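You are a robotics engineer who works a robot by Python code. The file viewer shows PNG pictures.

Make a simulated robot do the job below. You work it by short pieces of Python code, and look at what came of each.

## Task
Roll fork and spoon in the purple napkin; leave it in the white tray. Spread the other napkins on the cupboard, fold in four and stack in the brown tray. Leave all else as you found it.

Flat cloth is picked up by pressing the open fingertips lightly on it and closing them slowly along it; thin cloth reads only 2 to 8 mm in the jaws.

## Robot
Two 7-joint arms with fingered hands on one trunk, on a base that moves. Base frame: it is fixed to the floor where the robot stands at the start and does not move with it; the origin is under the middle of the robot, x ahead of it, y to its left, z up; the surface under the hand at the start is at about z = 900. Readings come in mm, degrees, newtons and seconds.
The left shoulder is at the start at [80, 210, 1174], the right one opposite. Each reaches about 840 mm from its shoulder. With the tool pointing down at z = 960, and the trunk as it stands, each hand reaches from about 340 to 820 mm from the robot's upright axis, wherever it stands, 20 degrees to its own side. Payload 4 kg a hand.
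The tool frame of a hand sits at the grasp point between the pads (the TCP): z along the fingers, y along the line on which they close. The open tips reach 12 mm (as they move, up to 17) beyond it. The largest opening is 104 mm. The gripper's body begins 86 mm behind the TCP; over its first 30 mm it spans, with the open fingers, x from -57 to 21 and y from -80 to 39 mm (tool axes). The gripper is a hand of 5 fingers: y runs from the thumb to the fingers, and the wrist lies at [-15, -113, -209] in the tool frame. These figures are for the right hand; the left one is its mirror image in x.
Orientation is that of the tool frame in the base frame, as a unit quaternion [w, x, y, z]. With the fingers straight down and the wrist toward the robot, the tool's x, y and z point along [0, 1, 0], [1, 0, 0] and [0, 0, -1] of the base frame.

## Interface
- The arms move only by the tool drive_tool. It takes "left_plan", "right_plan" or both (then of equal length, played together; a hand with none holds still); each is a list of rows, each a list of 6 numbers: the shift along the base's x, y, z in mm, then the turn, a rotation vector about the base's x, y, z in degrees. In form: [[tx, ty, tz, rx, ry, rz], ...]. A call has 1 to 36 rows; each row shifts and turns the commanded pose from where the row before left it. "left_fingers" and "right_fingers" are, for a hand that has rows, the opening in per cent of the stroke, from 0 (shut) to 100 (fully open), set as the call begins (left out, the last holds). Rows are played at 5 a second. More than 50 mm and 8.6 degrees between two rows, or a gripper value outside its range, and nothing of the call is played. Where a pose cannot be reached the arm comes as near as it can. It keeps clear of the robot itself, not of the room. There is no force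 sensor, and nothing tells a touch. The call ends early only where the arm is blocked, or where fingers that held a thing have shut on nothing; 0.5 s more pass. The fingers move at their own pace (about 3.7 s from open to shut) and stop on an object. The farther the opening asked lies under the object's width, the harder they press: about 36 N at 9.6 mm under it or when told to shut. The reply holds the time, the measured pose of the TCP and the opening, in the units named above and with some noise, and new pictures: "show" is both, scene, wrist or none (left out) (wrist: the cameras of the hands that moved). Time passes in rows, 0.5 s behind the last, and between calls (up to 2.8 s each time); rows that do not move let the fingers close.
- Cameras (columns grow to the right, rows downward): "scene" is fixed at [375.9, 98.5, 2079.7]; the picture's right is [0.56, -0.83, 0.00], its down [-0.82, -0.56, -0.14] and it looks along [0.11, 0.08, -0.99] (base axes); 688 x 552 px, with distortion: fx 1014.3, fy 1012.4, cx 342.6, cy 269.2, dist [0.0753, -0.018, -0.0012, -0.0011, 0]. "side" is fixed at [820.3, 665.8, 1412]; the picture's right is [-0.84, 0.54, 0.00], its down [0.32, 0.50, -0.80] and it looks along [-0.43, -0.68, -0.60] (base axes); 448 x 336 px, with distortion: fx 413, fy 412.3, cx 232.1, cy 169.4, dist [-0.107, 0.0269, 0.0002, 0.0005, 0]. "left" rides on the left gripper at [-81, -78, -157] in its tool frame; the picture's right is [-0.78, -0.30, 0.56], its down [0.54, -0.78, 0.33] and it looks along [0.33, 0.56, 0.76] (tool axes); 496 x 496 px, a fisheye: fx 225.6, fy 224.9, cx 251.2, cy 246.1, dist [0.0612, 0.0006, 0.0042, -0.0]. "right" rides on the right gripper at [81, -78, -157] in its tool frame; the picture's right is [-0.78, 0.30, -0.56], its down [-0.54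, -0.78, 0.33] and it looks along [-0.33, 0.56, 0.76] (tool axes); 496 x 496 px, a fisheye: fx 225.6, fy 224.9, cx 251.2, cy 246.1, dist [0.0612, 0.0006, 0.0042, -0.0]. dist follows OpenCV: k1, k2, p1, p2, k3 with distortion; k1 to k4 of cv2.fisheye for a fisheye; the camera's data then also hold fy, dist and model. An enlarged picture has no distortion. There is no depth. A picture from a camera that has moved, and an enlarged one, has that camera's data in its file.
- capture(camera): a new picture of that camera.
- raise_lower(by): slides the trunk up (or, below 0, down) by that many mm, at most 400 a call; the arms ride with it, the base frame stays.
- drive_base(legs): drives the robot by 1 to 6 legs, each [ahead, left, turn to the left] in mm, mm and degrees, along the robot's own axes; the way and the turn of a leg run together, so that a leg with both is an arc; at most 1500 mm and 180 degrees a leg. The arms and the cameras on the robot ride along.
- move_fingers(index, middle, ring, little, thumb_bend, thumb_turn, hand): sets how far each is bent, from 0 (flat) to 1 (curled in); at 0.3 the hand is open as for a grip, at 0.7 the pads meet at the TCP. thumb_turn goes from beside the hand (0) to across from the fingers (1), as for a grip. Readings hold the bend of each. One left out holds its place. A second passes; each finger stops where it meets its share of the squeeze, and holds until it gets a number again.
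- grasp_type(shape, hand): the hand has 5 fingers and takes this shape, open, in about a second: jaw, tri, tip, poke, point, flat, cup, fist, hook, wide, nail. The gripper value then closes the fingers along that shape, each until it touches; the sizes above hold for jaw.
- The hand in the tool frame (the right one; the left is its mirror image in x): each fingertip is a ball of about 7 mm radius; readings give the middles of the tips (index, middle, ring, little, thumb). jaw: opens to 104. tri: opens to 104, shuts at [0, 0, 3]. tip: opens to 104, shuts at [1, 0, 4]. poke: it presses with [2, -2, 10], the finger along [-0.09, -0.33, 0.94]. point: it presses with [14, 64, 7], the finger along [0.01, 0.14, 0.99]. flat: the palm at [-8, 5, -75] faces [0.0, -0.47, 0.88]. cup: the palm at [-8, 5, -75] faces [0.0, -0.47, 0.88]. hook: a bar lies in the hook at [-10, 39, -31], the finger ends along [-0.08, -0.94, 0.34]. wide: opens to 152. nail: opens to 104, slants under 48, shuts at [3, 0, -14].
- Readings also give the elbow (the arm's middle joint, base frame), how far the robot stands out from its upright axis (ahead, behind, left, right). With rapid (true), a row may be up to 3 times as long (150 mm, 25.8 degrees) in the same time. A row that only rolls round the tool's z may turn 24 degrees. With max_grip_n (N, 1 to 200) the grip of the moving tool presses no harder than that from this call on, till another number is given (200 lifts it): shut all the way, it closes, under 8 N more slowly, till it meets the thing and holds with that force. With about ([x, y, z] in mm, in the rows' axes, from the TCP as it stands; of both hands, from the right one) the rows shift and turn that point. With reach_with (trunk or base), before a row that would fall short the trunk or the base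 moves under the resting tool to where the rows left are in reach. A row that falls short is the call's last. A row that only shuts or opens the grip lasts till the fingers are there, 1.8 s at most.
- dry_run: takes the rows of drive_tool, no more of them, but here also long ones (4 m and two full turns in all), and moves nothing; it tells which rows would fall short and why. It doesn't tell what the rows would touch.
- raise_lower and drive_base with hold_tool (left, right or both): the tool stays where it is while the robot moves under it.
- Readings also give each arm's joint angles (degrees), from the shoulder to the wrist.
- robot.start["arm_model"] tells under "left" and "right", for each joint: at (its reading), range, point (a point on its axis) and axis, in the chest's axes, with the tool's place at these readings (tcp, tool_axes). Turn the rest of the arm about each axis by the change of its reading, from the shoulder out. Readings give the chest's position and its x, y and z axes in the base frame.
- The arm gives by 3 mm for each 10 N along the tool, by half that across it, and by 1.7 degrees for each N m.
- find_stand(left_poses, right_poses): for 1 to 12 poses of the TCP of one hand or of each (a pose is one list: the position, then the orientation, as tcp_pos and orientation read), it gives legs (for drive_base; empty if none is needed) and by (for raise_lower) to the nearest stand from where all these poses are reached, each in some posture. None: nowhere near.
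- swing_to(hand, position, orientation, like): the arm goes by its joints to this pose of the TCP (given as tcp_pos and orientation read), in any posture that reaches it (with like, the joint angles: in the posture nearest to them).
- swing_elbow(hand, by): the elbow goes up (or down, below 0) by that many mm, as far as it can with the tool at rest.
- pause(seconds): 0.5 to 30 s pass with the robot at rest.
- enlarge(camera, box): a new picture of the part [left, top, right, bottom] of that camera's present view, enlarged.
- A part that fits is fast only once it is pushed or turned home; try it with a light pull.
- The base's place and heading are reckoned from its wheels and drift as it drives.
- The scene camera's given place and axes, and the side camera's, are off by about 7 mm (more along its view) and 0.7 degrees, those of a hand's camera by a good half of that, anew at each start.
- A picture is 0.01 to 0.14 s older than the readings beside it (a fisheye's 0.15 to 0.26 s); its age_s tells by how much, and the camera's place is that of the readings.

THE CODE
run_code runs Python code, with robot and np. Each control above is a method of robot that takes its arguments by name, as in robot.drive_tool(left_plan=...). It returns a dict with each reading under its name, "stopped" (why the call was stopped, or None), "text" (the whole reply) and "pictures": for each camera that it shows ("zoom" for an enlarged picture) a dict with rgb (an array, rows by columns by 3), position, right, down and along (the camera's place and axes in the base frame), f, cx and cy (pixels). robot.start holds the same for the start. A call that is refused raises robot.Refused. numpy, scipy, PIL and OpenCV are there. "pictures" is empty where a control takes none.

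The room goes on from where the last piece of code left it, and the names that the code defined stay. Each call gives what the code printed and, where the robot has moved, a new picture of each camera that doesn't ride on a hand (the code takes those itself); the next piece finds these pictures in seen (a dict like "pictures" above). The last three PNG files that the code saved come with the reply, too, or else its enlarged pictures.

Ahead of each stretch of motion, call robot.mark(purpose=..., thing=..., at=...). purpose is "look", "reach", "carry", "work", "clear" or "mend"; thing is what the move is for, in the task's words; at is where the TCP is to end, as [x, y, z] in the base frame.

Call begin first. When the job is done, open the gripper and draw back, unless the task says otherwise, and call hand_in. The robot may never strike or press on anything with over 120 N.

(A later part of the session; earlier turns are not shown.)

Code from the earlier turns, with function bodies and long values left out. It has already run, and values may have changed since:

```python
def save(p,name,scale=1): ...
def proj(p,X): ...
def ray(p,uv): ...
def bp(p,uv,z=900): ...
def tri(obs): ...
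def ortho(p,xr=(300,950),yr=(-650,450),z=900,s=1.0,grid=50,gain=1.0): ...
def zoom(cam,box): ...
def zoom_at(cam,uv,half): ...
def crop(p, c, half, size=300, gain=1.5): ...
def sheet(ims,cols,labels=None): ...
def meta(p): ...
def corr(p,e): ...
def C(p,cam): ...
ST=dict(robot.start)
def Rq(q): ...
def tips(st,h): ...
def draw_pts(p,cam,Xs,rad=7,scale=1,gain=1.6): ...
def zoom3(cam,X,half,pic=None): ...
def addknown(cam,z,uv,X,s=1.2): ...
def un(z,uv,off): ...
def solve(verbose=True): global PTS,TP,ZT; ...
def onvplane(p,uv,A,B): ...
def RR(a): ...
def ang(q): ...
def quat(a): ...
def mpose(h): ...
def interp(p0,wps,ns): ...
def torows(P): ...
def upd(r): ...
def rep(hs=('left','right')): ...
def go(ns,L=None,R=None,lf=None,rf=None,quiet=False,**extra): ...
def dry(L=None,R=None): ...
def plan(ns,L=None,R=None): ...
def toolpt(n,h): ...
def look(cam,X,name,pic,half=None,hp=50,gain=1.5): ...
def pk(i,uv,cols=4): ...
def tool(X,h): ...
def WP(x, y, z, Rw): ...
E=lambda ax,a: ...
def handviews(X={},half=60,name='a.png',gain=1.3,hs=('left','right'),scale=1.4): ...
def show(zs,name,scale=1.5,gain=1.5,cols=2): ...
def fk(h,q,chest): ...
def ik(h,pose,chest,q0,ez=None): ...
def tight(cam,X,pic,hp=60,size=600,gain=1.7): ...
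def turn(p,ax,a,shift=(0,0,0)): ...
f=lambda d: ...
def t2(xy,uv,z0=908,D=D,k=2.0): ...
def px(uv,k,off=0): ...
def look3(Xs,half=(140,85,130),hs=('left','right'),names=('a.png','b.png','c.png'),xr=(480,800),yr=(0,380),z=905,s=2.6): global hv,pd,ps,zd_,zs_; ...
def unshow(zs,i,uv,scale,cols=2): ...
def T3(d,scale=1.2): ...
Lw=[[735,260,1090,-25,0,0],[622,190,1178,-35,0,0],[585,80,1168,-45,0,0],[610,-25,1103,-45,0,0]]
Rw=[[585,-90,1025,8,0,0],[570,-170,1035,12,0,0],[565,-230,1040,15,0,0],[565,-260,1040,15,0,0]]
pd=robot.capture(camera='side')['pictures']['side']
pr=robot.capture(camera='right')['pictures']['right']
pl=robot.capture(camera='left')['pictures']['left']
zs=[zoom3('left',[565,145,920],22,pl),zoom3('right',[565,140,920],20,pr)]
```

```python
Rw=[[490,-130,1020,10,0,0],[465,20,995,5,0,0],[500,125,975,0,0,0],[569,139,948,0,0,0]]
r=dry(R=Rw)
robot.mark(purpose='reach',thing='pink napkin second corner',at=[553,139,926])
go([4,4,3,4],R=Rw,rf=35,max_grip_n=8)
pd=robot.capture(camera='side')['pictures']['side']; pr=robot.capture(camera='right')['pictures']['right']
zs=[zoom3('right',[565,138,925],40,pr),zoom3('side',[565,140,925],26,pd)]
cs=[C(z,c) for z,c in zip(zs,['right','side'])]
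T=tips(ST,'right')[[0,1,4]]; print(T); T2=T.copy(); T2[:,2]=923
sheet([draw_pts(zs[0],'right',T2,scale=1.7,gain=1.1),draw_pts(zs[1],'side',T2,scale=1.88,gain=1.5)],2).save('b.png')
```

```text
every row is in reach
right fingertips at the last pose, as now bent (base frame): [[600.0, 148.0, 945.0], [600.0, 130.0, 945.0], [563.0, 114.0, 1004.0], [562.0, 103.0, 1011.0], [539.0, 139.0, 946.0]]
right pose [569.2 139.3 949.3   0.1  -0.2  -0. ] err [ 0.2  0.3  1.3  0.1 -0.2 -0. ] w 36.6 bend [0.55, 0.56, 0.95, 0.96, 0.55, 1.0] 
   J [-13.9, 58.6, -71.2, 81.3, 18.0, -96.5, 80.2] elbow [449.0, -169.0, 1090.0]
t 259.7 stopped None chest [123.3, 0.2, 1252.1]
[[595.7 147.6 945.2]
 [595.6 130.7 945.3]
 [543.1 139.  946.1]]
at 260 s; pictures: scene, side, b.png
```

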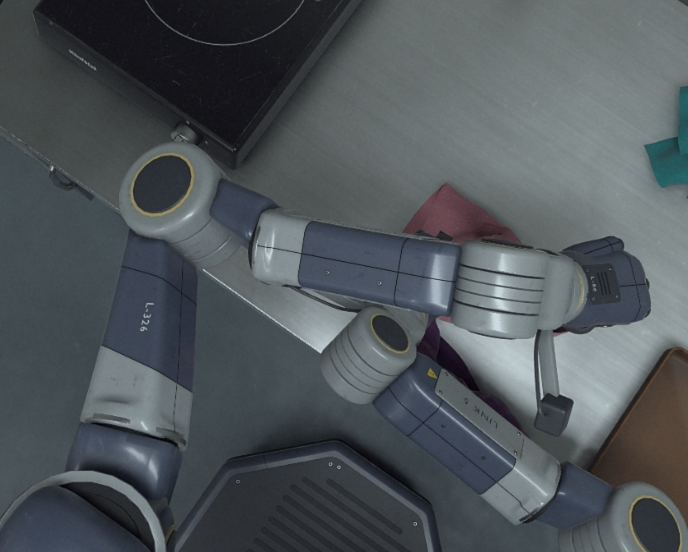

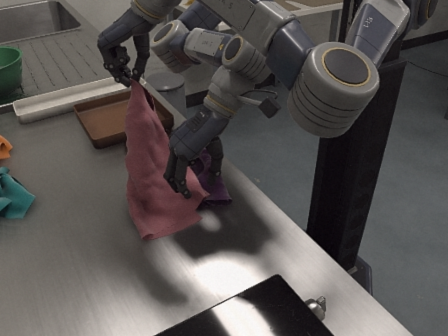

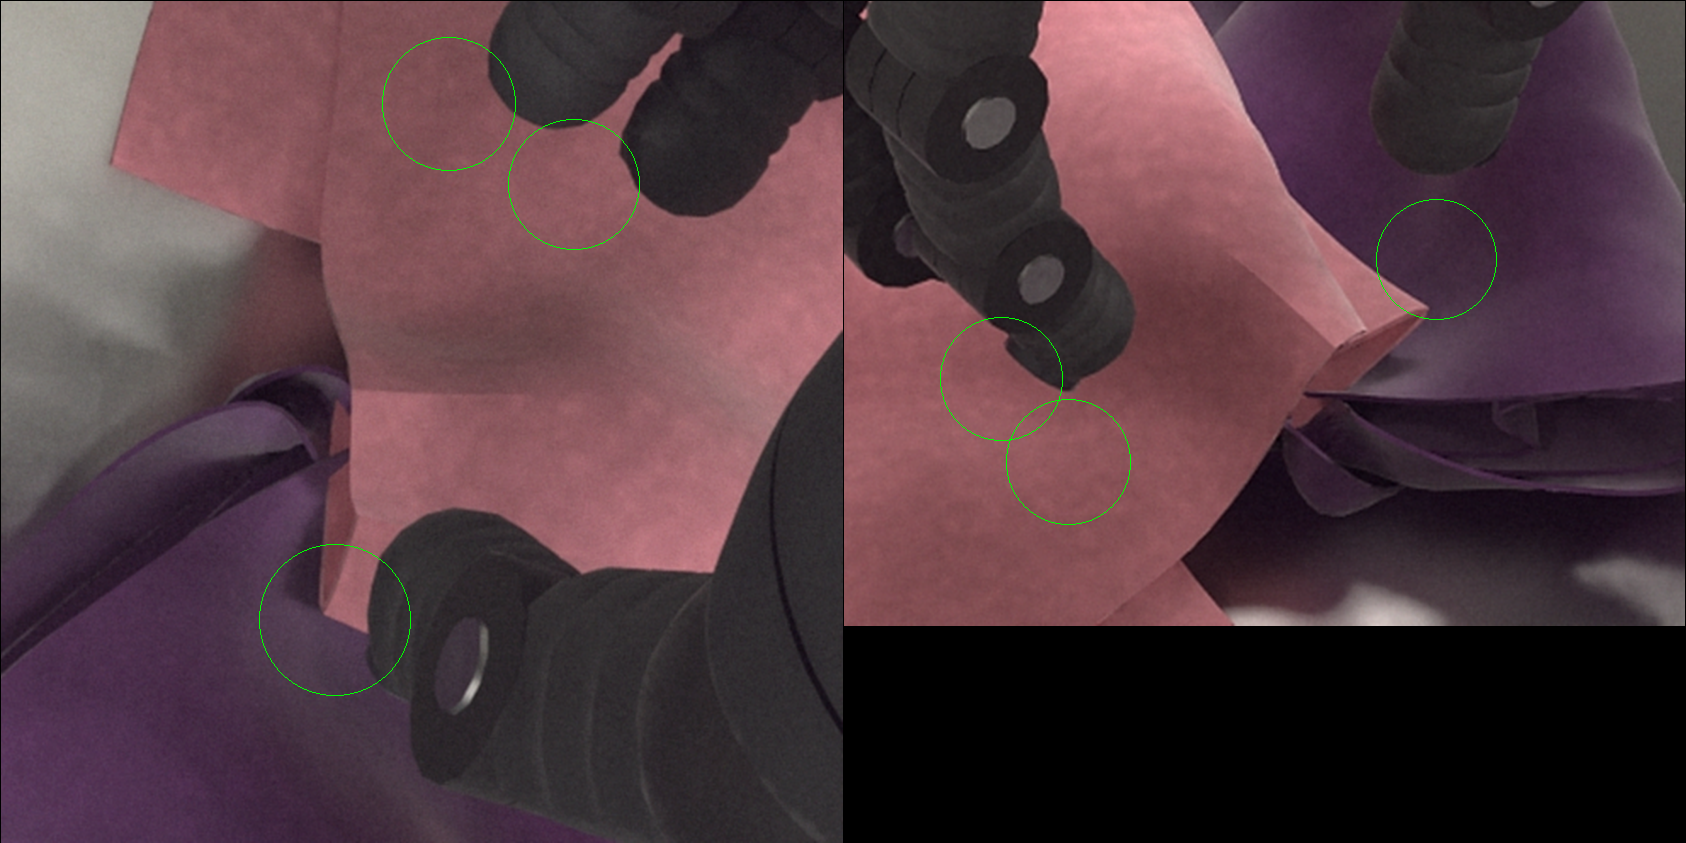

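```python
zs=[zoom3('right',[562,147,920],20,pr),zoom3('side',[560,147,920],12,pd)]
cs=[C(z,c) for z,c in zip(zs,['right','side'])]
ims=[crop(zs[0],proj(cs[0],np.array([560,148,920.])),125,850,1.15),crop(zs[1],proj(cs[1],np.array([558,147,919.])),75,850,1.6)]
sheet(ims,2).save('b.png'); print([z['f'] for z in zs])
```

```text
[1850.3, 6032.5]
at 260 s; pictures: b.png
```

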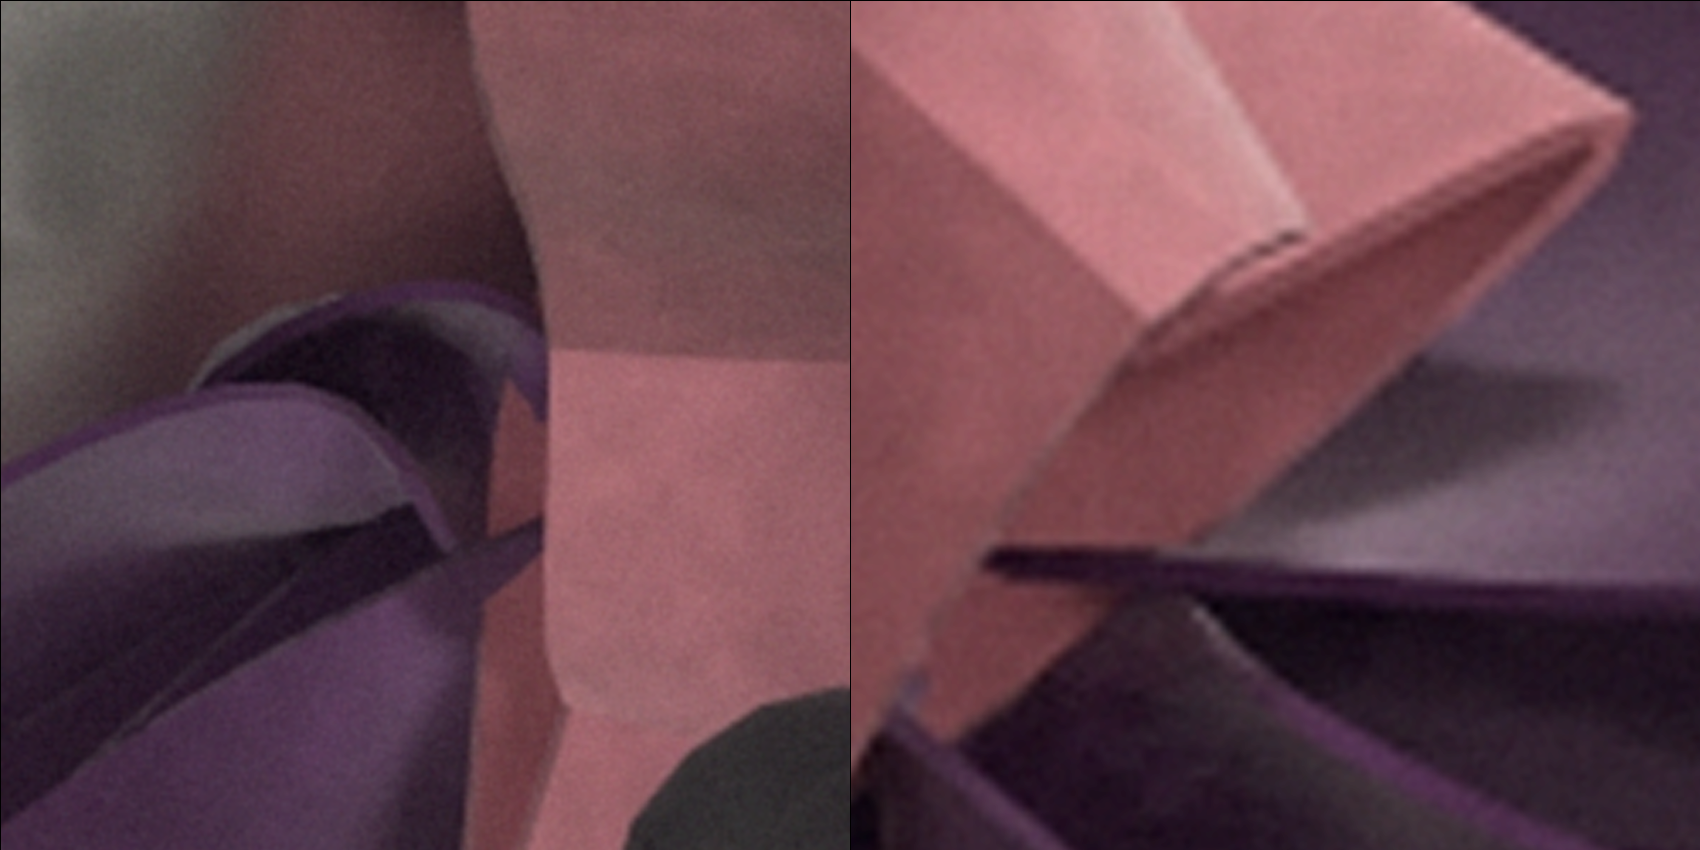

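```python
go([3,5],R=[[570,135,926,0,3,0],[560,135,925.5,0,3,0]],rf=13,max_grip_n=8)
pd=robot.capture(camera='side')['pictures']['side']; pr=robot.capture(camera='right')['pictures']['right']
zs=[zoom3('right',[560,140,922],36,pr),zoom3('side',[560,140,922],22,pd)]
show(zs,'b.png',1.6,1.3)
```

```text
right pose [560.2 135.1 926.3  -0.    3.1  -0.2] err [ 0.2  0.1  0.8 -0.   0.1 -0.2] w 8.5 bend [0.69, 0.68, 0.98, 0.99, 0.67, 1.0] 
   J [-13.3, 55.9, -70.9, 80.5, 18.6, -95.2, 79.6] elbow [442.0, -174.0, 1079.1]
t 261.8 stopped None chest [123.2, 0.2, 1252.1]
at 262 s; pictures: scene, side, b.png
```

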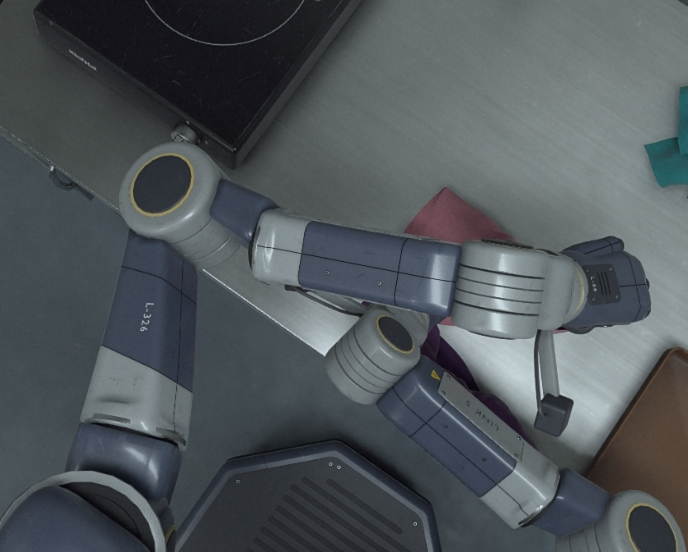

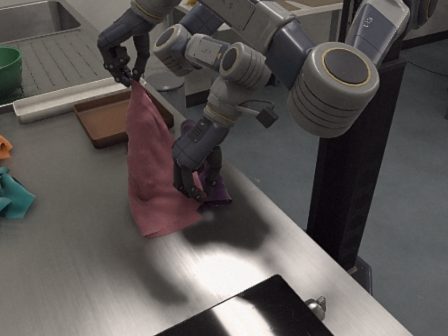

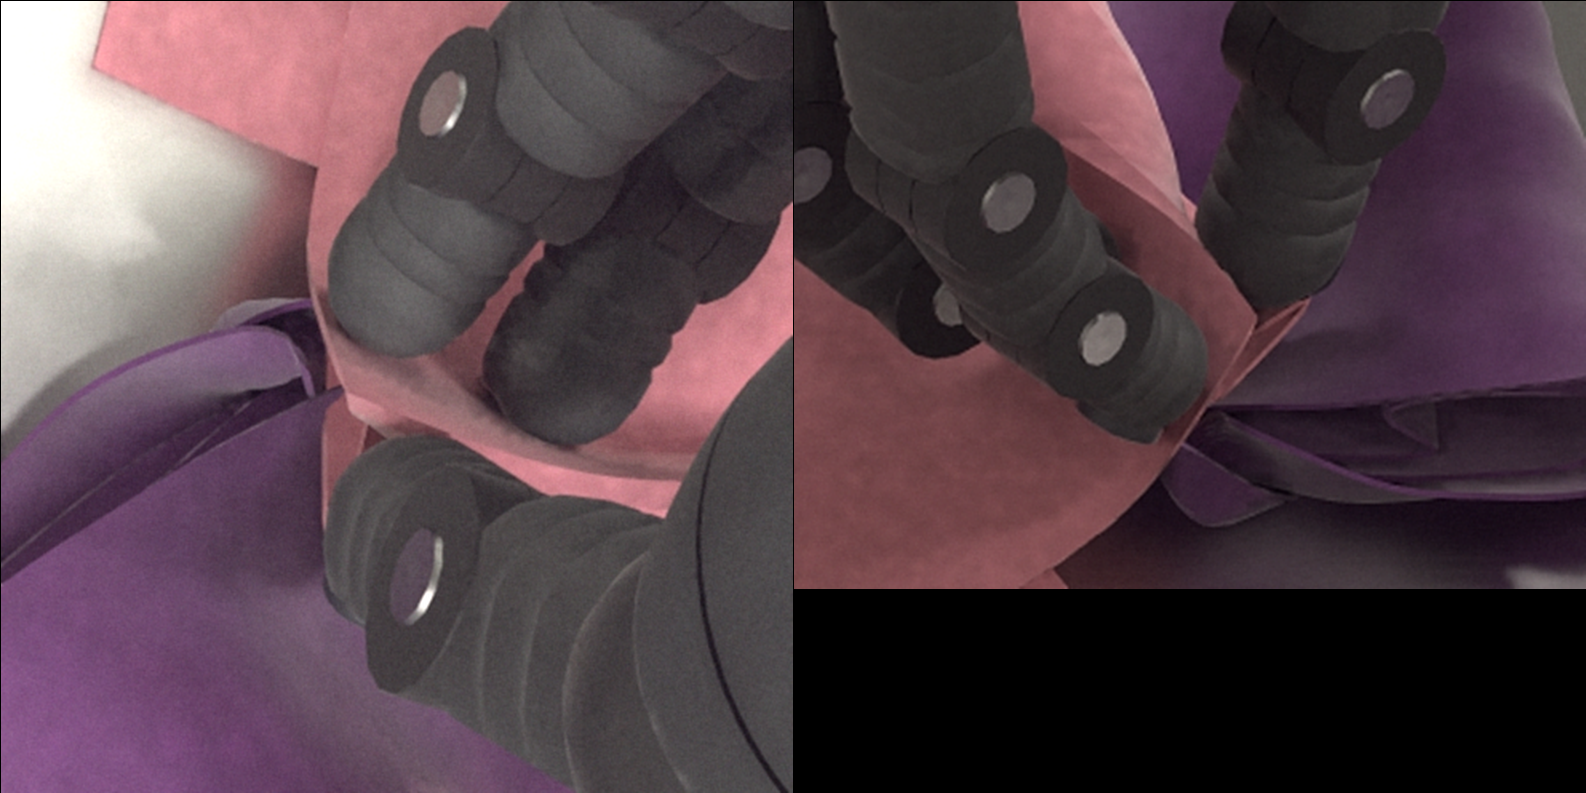

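```python
go([3],R=[[557,135,925.5,0,2,0]],rf=0,max_grip_n=14)
robot.mark(purpose='work',thing='pink napkin second corner',at=[565,125,960])
go([4],R=[[565,125,960,0,0,0]])
pd=robot.capture(camera='side')['pictures']['side']; pr=robot.capture(camera='right')['pictures']['right']
zs=[zoom3('right',[565,140,935],60,pr),zoom3('side',[565,135,935],36,pd)]
show(zs,'b.png',1.6,1.3)
```

```text
right pose [557.3 135.2 925.9   0.2   2.1  -0.2] err [ 0.3  0.2  0.4  0.2  0.1 -0.2] w 5.2 bend [0.71, 0.71, 1.0, 1.0, 0.68, 1.0] 
   J [-13.2, 55.4, -71.6, 81.4, 17.4, -95.5, 80.4] elbow [441.0, -174.0, 1077.0]
t 263.0 stopped None chest [123.2, 0.2, 1252.1]
right pose [564.8 125.9 961.    0.2   0.3   0.2] err [-0.2  0.9  1.   0.2  0.3  0.2] w 1.1 bend [0.7, 0.71, 1.0, 1.0, 0.71, 1.0] 
   J [-11.4, 58.6, -70.9, 85.3, 18.8, -98.9, 79.4] elbow [450.0, -180.0, 1090.0]
t 264.3 stopped None chest [123.2, 0.2, 1252.2]
at 264 s; pictures: scene, side, b.png
```

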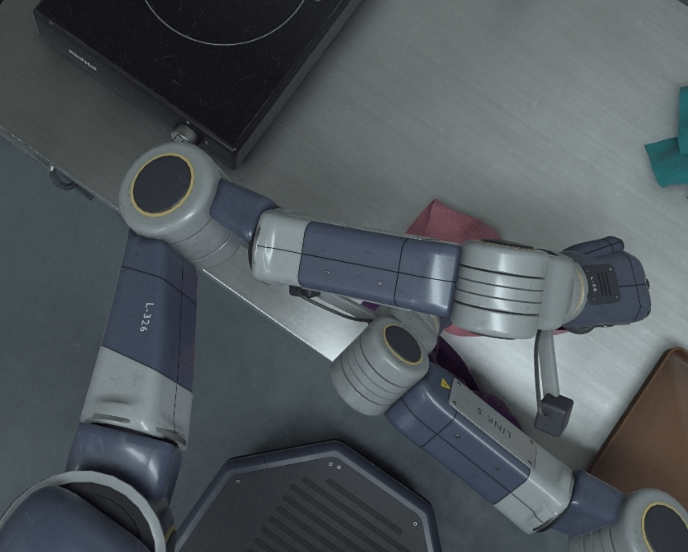

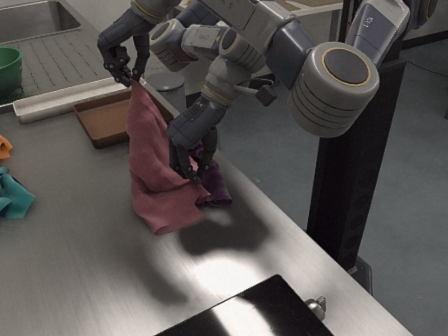

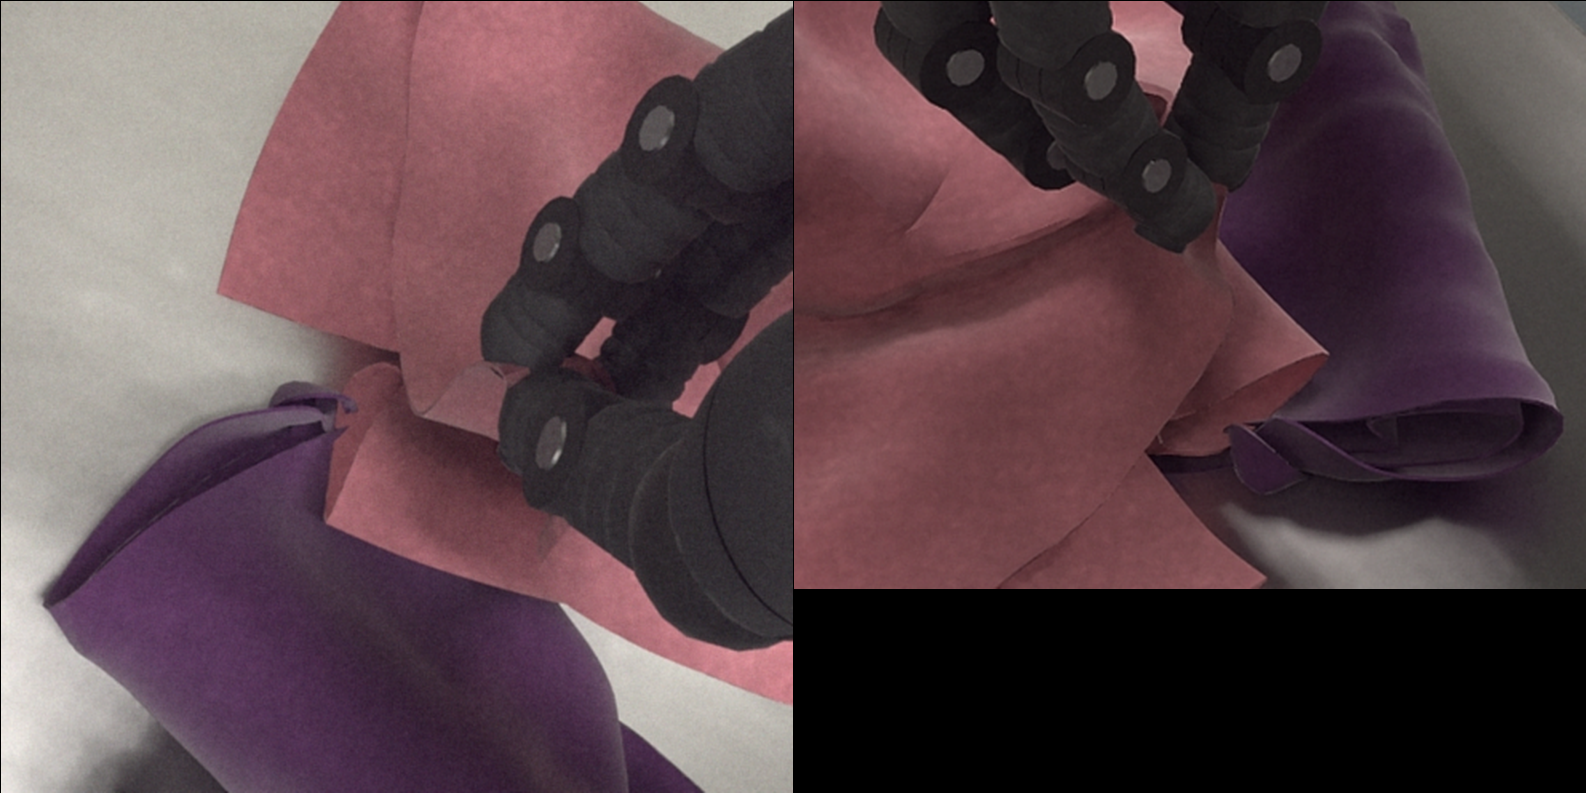

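```python
Lw=[[700,20,1105,-38,0,0],[755,150,1110,-25,0,0],[705,262,1122,-15,0,0],[640,268,1152,-10,0,0],[615,262,1165,-10,0,0]]
Rw=[[560,120,972,0,0,0],[560,100,992,0,0,0],[588,62,1050,3,0,0],[620,25,1135,8,0,0],[622,12,1165,10,0,0]]
r=dry(L=Lw,R=Rw)
robot.mark(purpose='work',thing='pink napkin',at=[615,262,1165])
go([4,4,4,4,3],L=Lw,R=Rw)
look3([600,150,1020],half=(175,150,170),xr=(460,840),yr=(-80,330))
```

```text
every row is in reach
left fingertips at the last pose, as now bent (base frame): [[621.0, 253.0, 1162.0], [622.0, 270.0, 1163.0], [616.0, 287.0, 1231.0], [616.0, 299.0, 1236.0], [610.0, 262.0, 1165.0]]
right fingertips at the last pose, as now bent (base frame): [[626.0, 22.0, 1163.0], [629.0, 4.0, 1163.0], [622.0, -13.0, 1231.0], [624.0, -25.0, 1237.0], [617.0, 13.0, 1164.0]]
left pose [ 615.4  263.8 1165.5  -10.2    0.1    0.2] err [ 0.4  1.8  0.5 -0.2  0.1  0.2] w 0.0 bend [0.64, 0.74, 1.0, 1.0, 0.74, 0.99] 
   J [59.6, 81.4, -54.3, 104.0, 71.1, -93.6, 24.5] elbow [336.0, 472.0, 1198.0]
right pose [ 621.3   14.1 1166.    10.1    0.2    0.1] err [-0.7  2.1  1.   0.1  0.2  0.1] w 0.0 bend [0.71, 0.68, 1.0, 1.0, 0.71, 1.0] 
   J [8.3, 83.4, -56.3, 93.1, 48.0, -106.2, 55.0] elbow [490.0, -271.0, 1208.0]
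t 268.6 stopped None chest [123.0, 0.7, 1254.1]
at 270 s; pictures: scene, side, a.png, b.png, c.png
```

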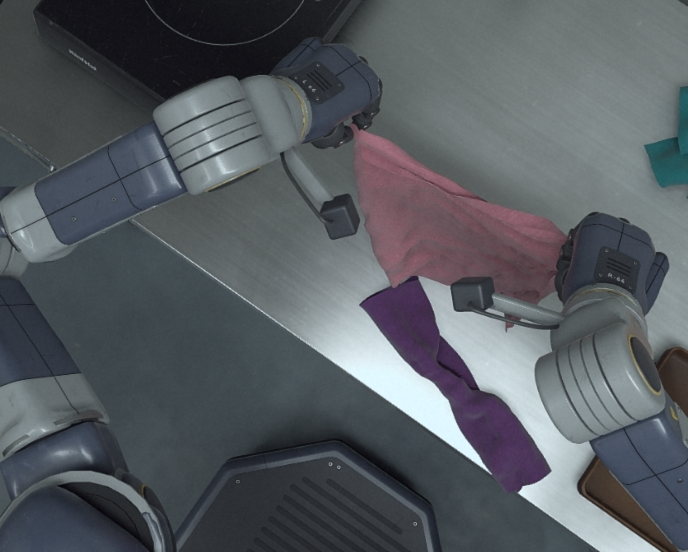

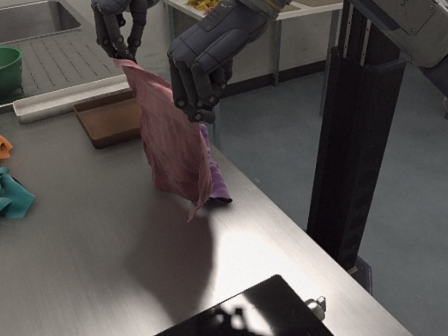

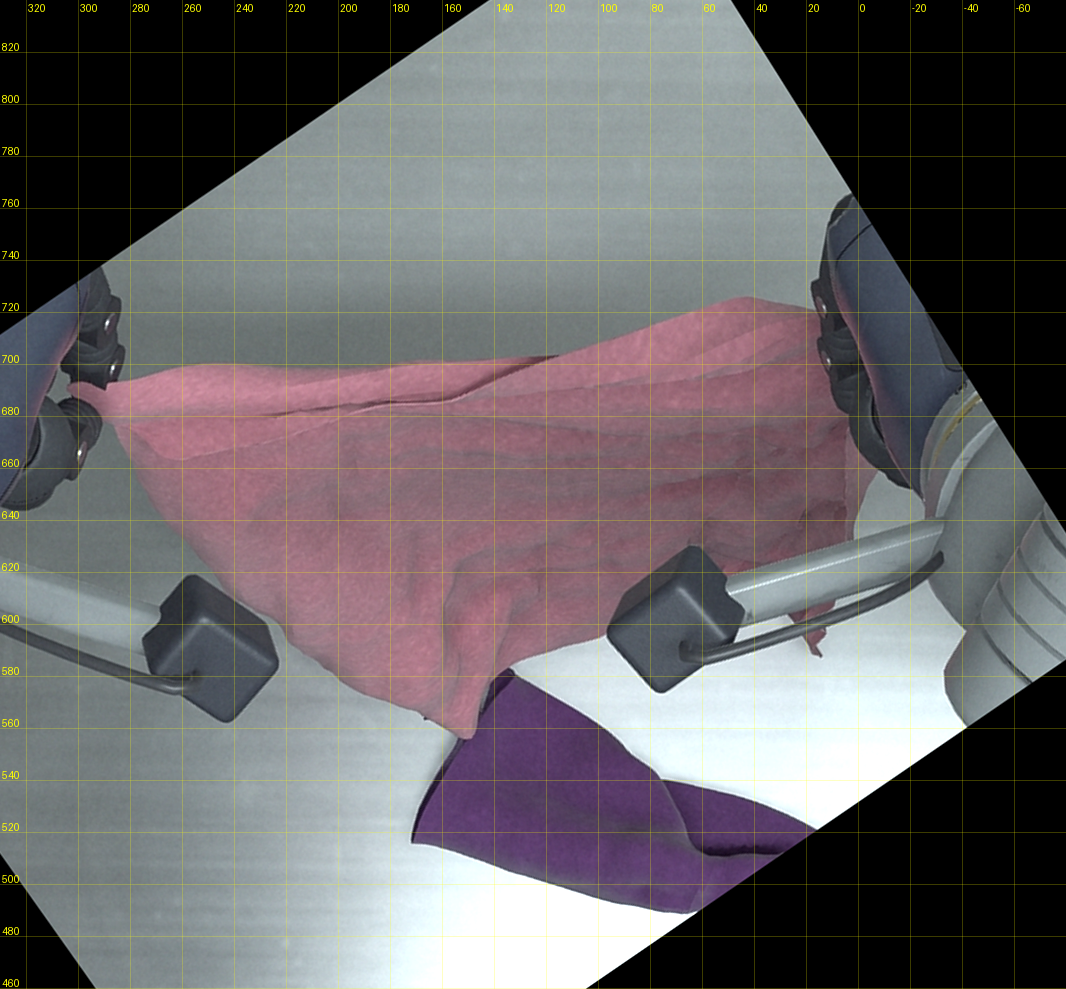

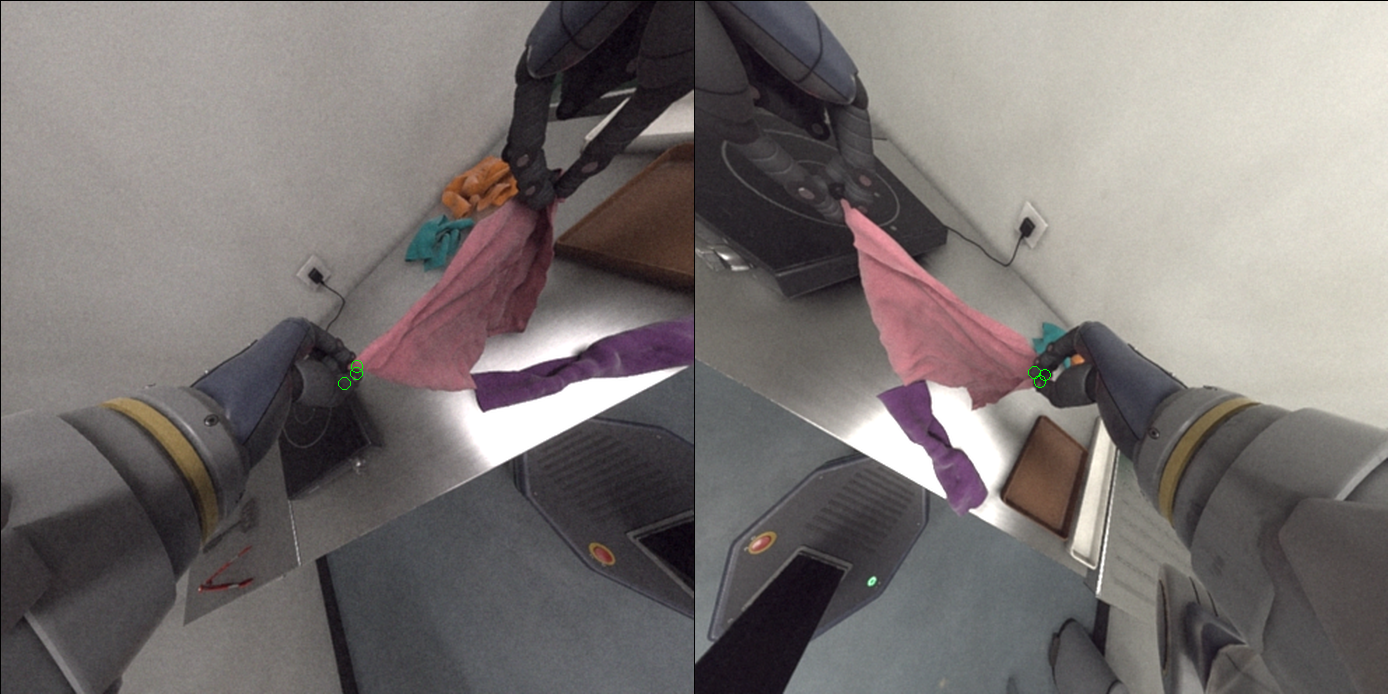

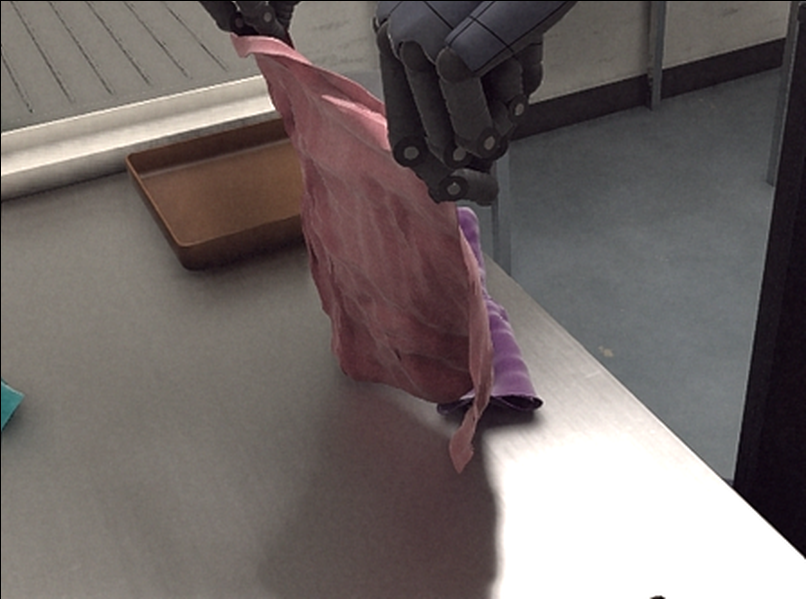

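```python
pd=robot.capture(camera='side')['pictures']['side']; pr=robot.capture(camera='right')['pictures']['right']; pl=robot.capture(camera='left')['pictures']['left']; ps=robot.capture(camera='scene')['pictures']['scene']
zs=[zoom3('left',[615,255,1155],40,pl),zoom3('right',[621,25,1155],40,pr),zoom3('right',[615,255,1155],30,pr),zoom3('left',[621,25,1155],30,pl),zoom3('side',[600,170,930],50,pd),zoom3('scene',[615,255,1160],45,ps)]
show(zs,'a.png',0.95,1.3,cols=3)
z7=zoom3('right',[600,150,1020],75,pr); z8=zoom3('left',[600,130,1020],75,pl); show([z8,z7],'b.png',1.7,1.15)
print(ST['left_fingertips'],ST['right_fingertips'])
```

```text
[[-9.9, 11.2, 6.2], [9.5, -3.5, -1.1], [25.4, -4.5, -64.8], [36.7, -6.2, -70.7], [-8.7, 0.0, -0.2]] [[9.1, 3.4, 2.8], [-7.4, 9.2, 4.4], [-25.1, -5.0, -65.1], [-37.1, -4.9, -71.2], [-1.0, -4.5, 0.5]]
at 271 s; pictures: a.png, b.png
```

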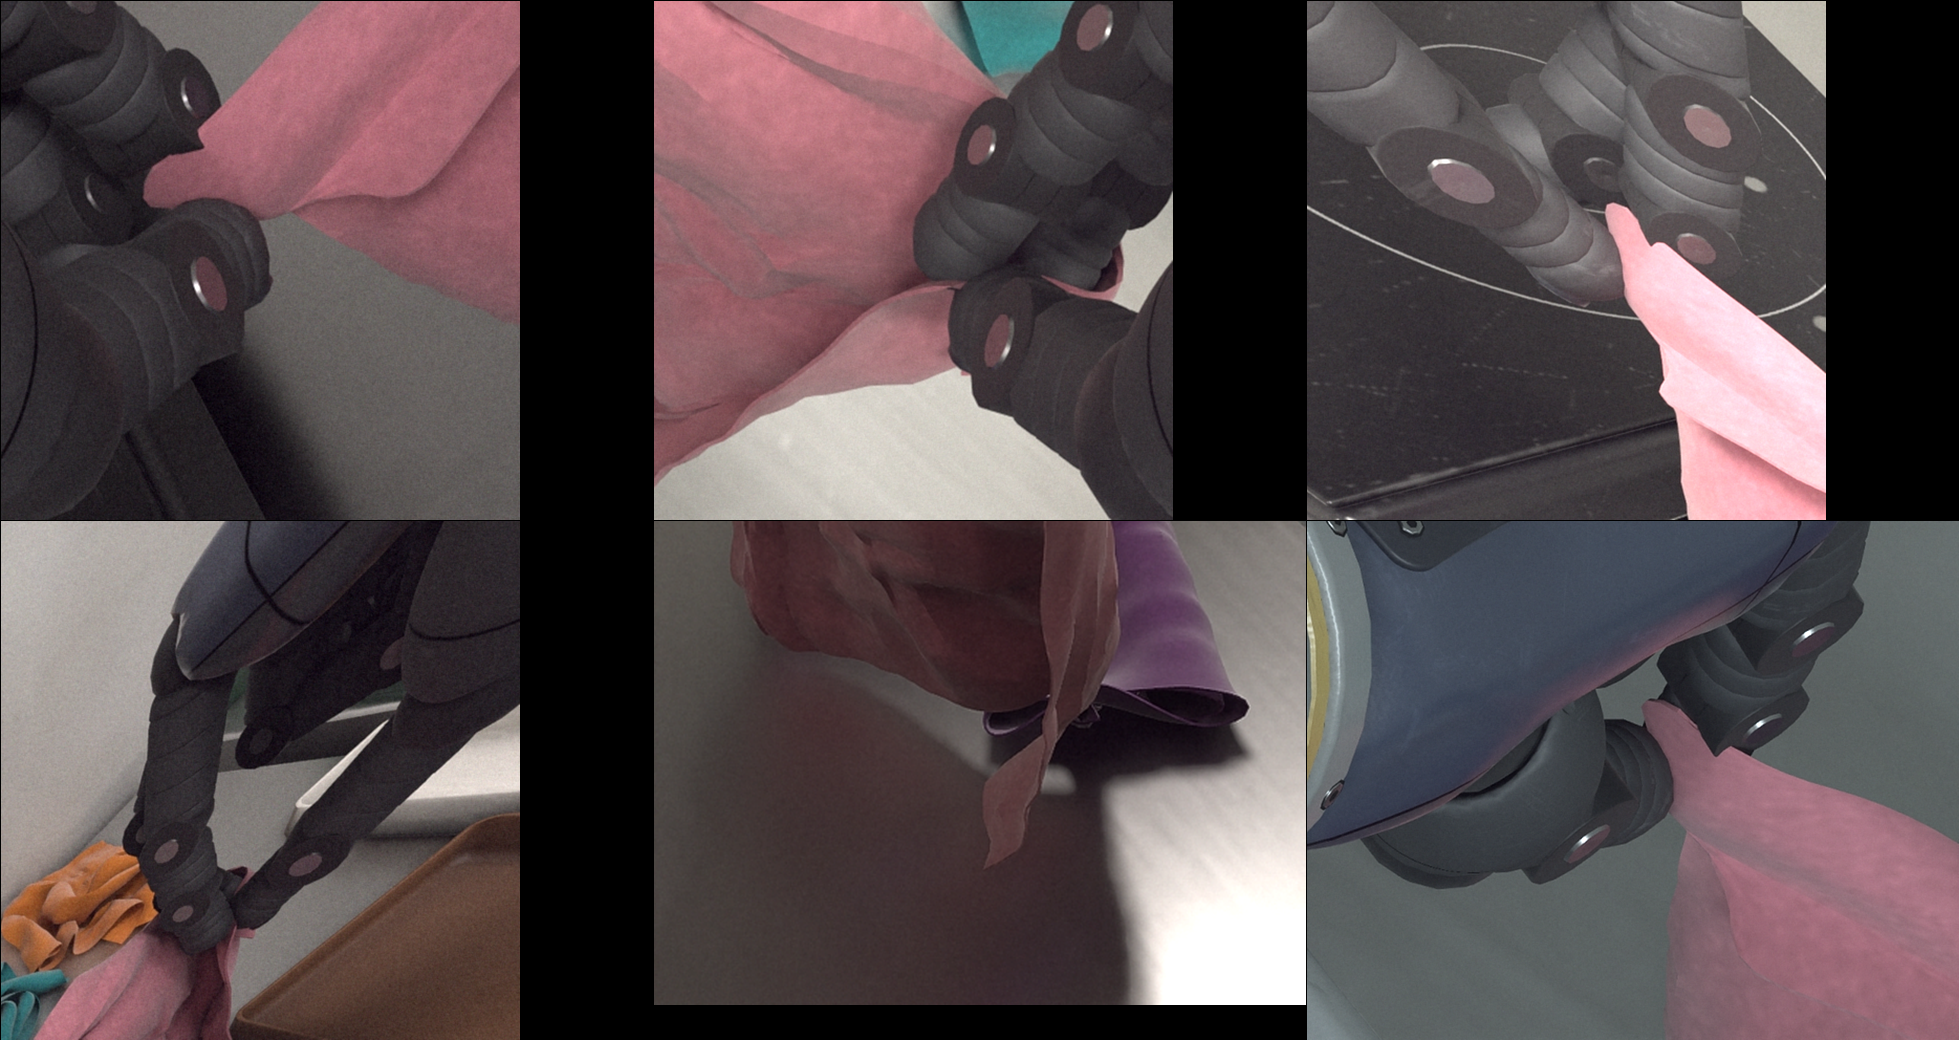

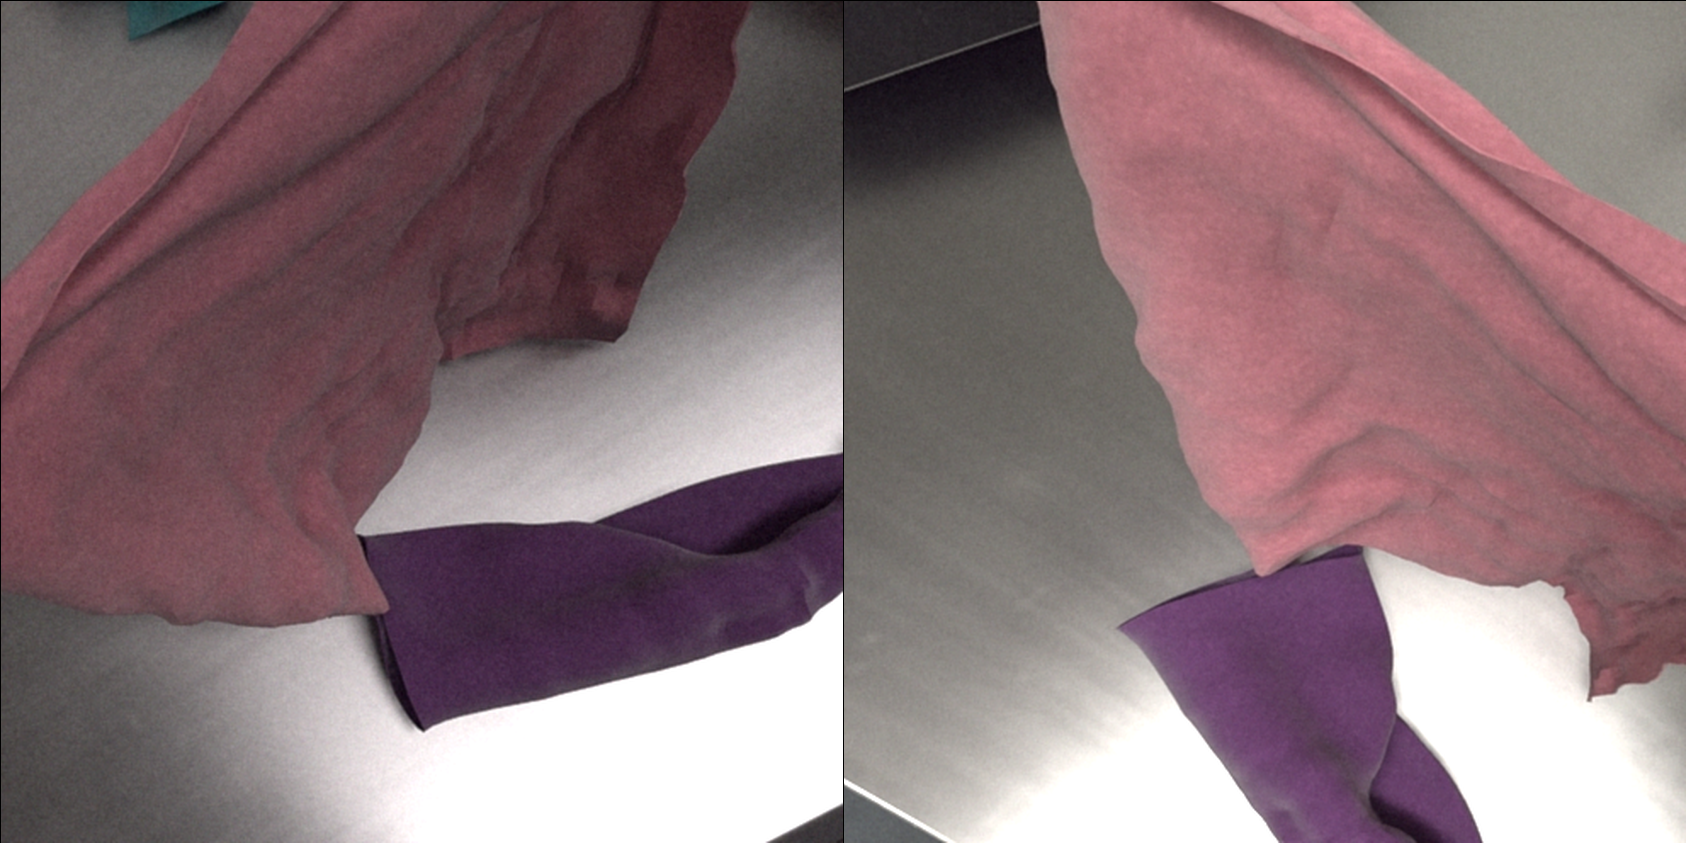

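```python
zs6=zs; zs=[z8,z7]; cs=[C(z8,'left'),C(z7,'right')]
print('Kd',T3({0:(622,338),1:(1591,700)},1.7))
print('tip',T3({0:(388,610),1:(1263,574)},1.7))
D=C(zs6[4],'side'); 
for nm,uv in dict(Ka=(988,868),Kd=(765,633),link=(1090,715)).items():
    u_=unshow(zs6,4,uv,0.95,3); print(nm,[bp(D,u_,z).round(0).tolist() for z in (902,920,940,960)])
rep()
```

```text
Kd (array([584.3,  13.6, 908. ]), [0.0, 0.0])
tip (array([552.6, 149.1, 927.9]), [0.3, 0.3])
Ka [[606.0, 180.0, 902.0], [613.0, 197.0, 920.0], [622.0, 216.0, 940.0], [630.0, 235.0, 960.0]]
Kd [[616.0, 53.0, 902.0], [623.0, 74.0, 920.0], [631.0, 98.0, 940.0], [639.0, 122.0, 960.0]]
link [[551.0, 140.0, 902.0], [560.0, 158.0, 920.0], [571.0, 178.0, 940.0], [581.0, 199.0, 960.0]]
left pose [ 615.4  263.8 1165.5  -10.2    0.1    0.2] err [ 0.4  1.8  0.5 -0.2  0.1  0.2] w 0.0 bend [0.64, 0.74, 1.0, 1.0, 0.74, 0.99] 
   J [59.6, 81.4, -54.3, 104.0, 71.1, -93.6, 24.5] elbow [336.0, 472.0, 1198.0]
right pose [ 621.3   14.1 1166.    10.1    0.2    0.1] err [-0.7  2.1  1.   0.1  0.2  0.1] w 0.0 bend [0.71, 0.68, 1.0, 1.0, 0.71, 1.0] 
   J [8.3, 83.4, -56.3, 93.1, 48.0, -106.2, 55.0] elbow [490.0, -271.0, 1208.0]
t 268.6 stopped None chest [123.0, 0.7, 1254.1]
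at 271 s; pictures: none, as the robot has not moved
```

```python
Lw=[[548,224,1158,-8,0,0],[560,230,1138,-8,0,0],[695,248,1105,-8,0,0],[768,260,1025,-8,0,0],[797,265,932,-8,0,0]]
Rw=[[590,-12,1160,10,0,0],[600,-8,1136,10,0,0],[728,8,1105,12,0,0],[801,20,1025,14,0,0],[830,25,932,15,0,0]]
r=dry(L=Lw,R=Rw)
robot.mark(purpose='work',thing='spread pink napkin',at=[797,265,932])
go([4,2,5,4,4],L=Lw,R=Rw)
look3([690,130,905],half=(185,135,150),xr=(500,900),yr=(-90,330))
```

```text
every row is in reach
left fingertips at the last pose, as now bent (base frame): [[806.0, 252.0, 927.0], [795.0, 274.0, 934.0], [797.0, 290.0, 998.0], [797.0, 302.0, 1003.0], [796.0, 257.0, 933.0]]
right fingertips at the last pose, as now bent (base frame): [[832.0, 35.0, 930.0], [841.0, 21.0, 928.0], [832.0, 0.0, 998.0], [836.0, -12.0, 1004.0], [827.0, 23.0, 932.0]]
left pose [797.4 265.4 933.   -8.4   0.    0.2] err [ 0.4  0.4  1.  -0.4  0.   0.2] w 0.0 bend [0.64, 0.74, 1.0, 1.0, 0.73, 1.0] 
   J [38.4, 64.7, -69.4, 59.0, 52.8, -56.1, 8.2] elbow [399.0, 390.0, 1118.0]
right pose [831.1  25.7 933.4  15.   -0.    0.3] err [ 1.1  0.7  1.4 -0.  -0.   0.3] w 0.0 bend [0.71, 0.68, 1.0, 1.0, 0.71, 1.0] 
   J [-5.1, 73.3, -70.6, 31.5, 49.9, -50.9, 25.7] elbow [485.0, -205.0, 1160.0]
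t 276.0 stopped None chest [124.1, 0.5, 1252.7]
at 276 s; pictures: scene, side, a.png, b.png, c.png
```

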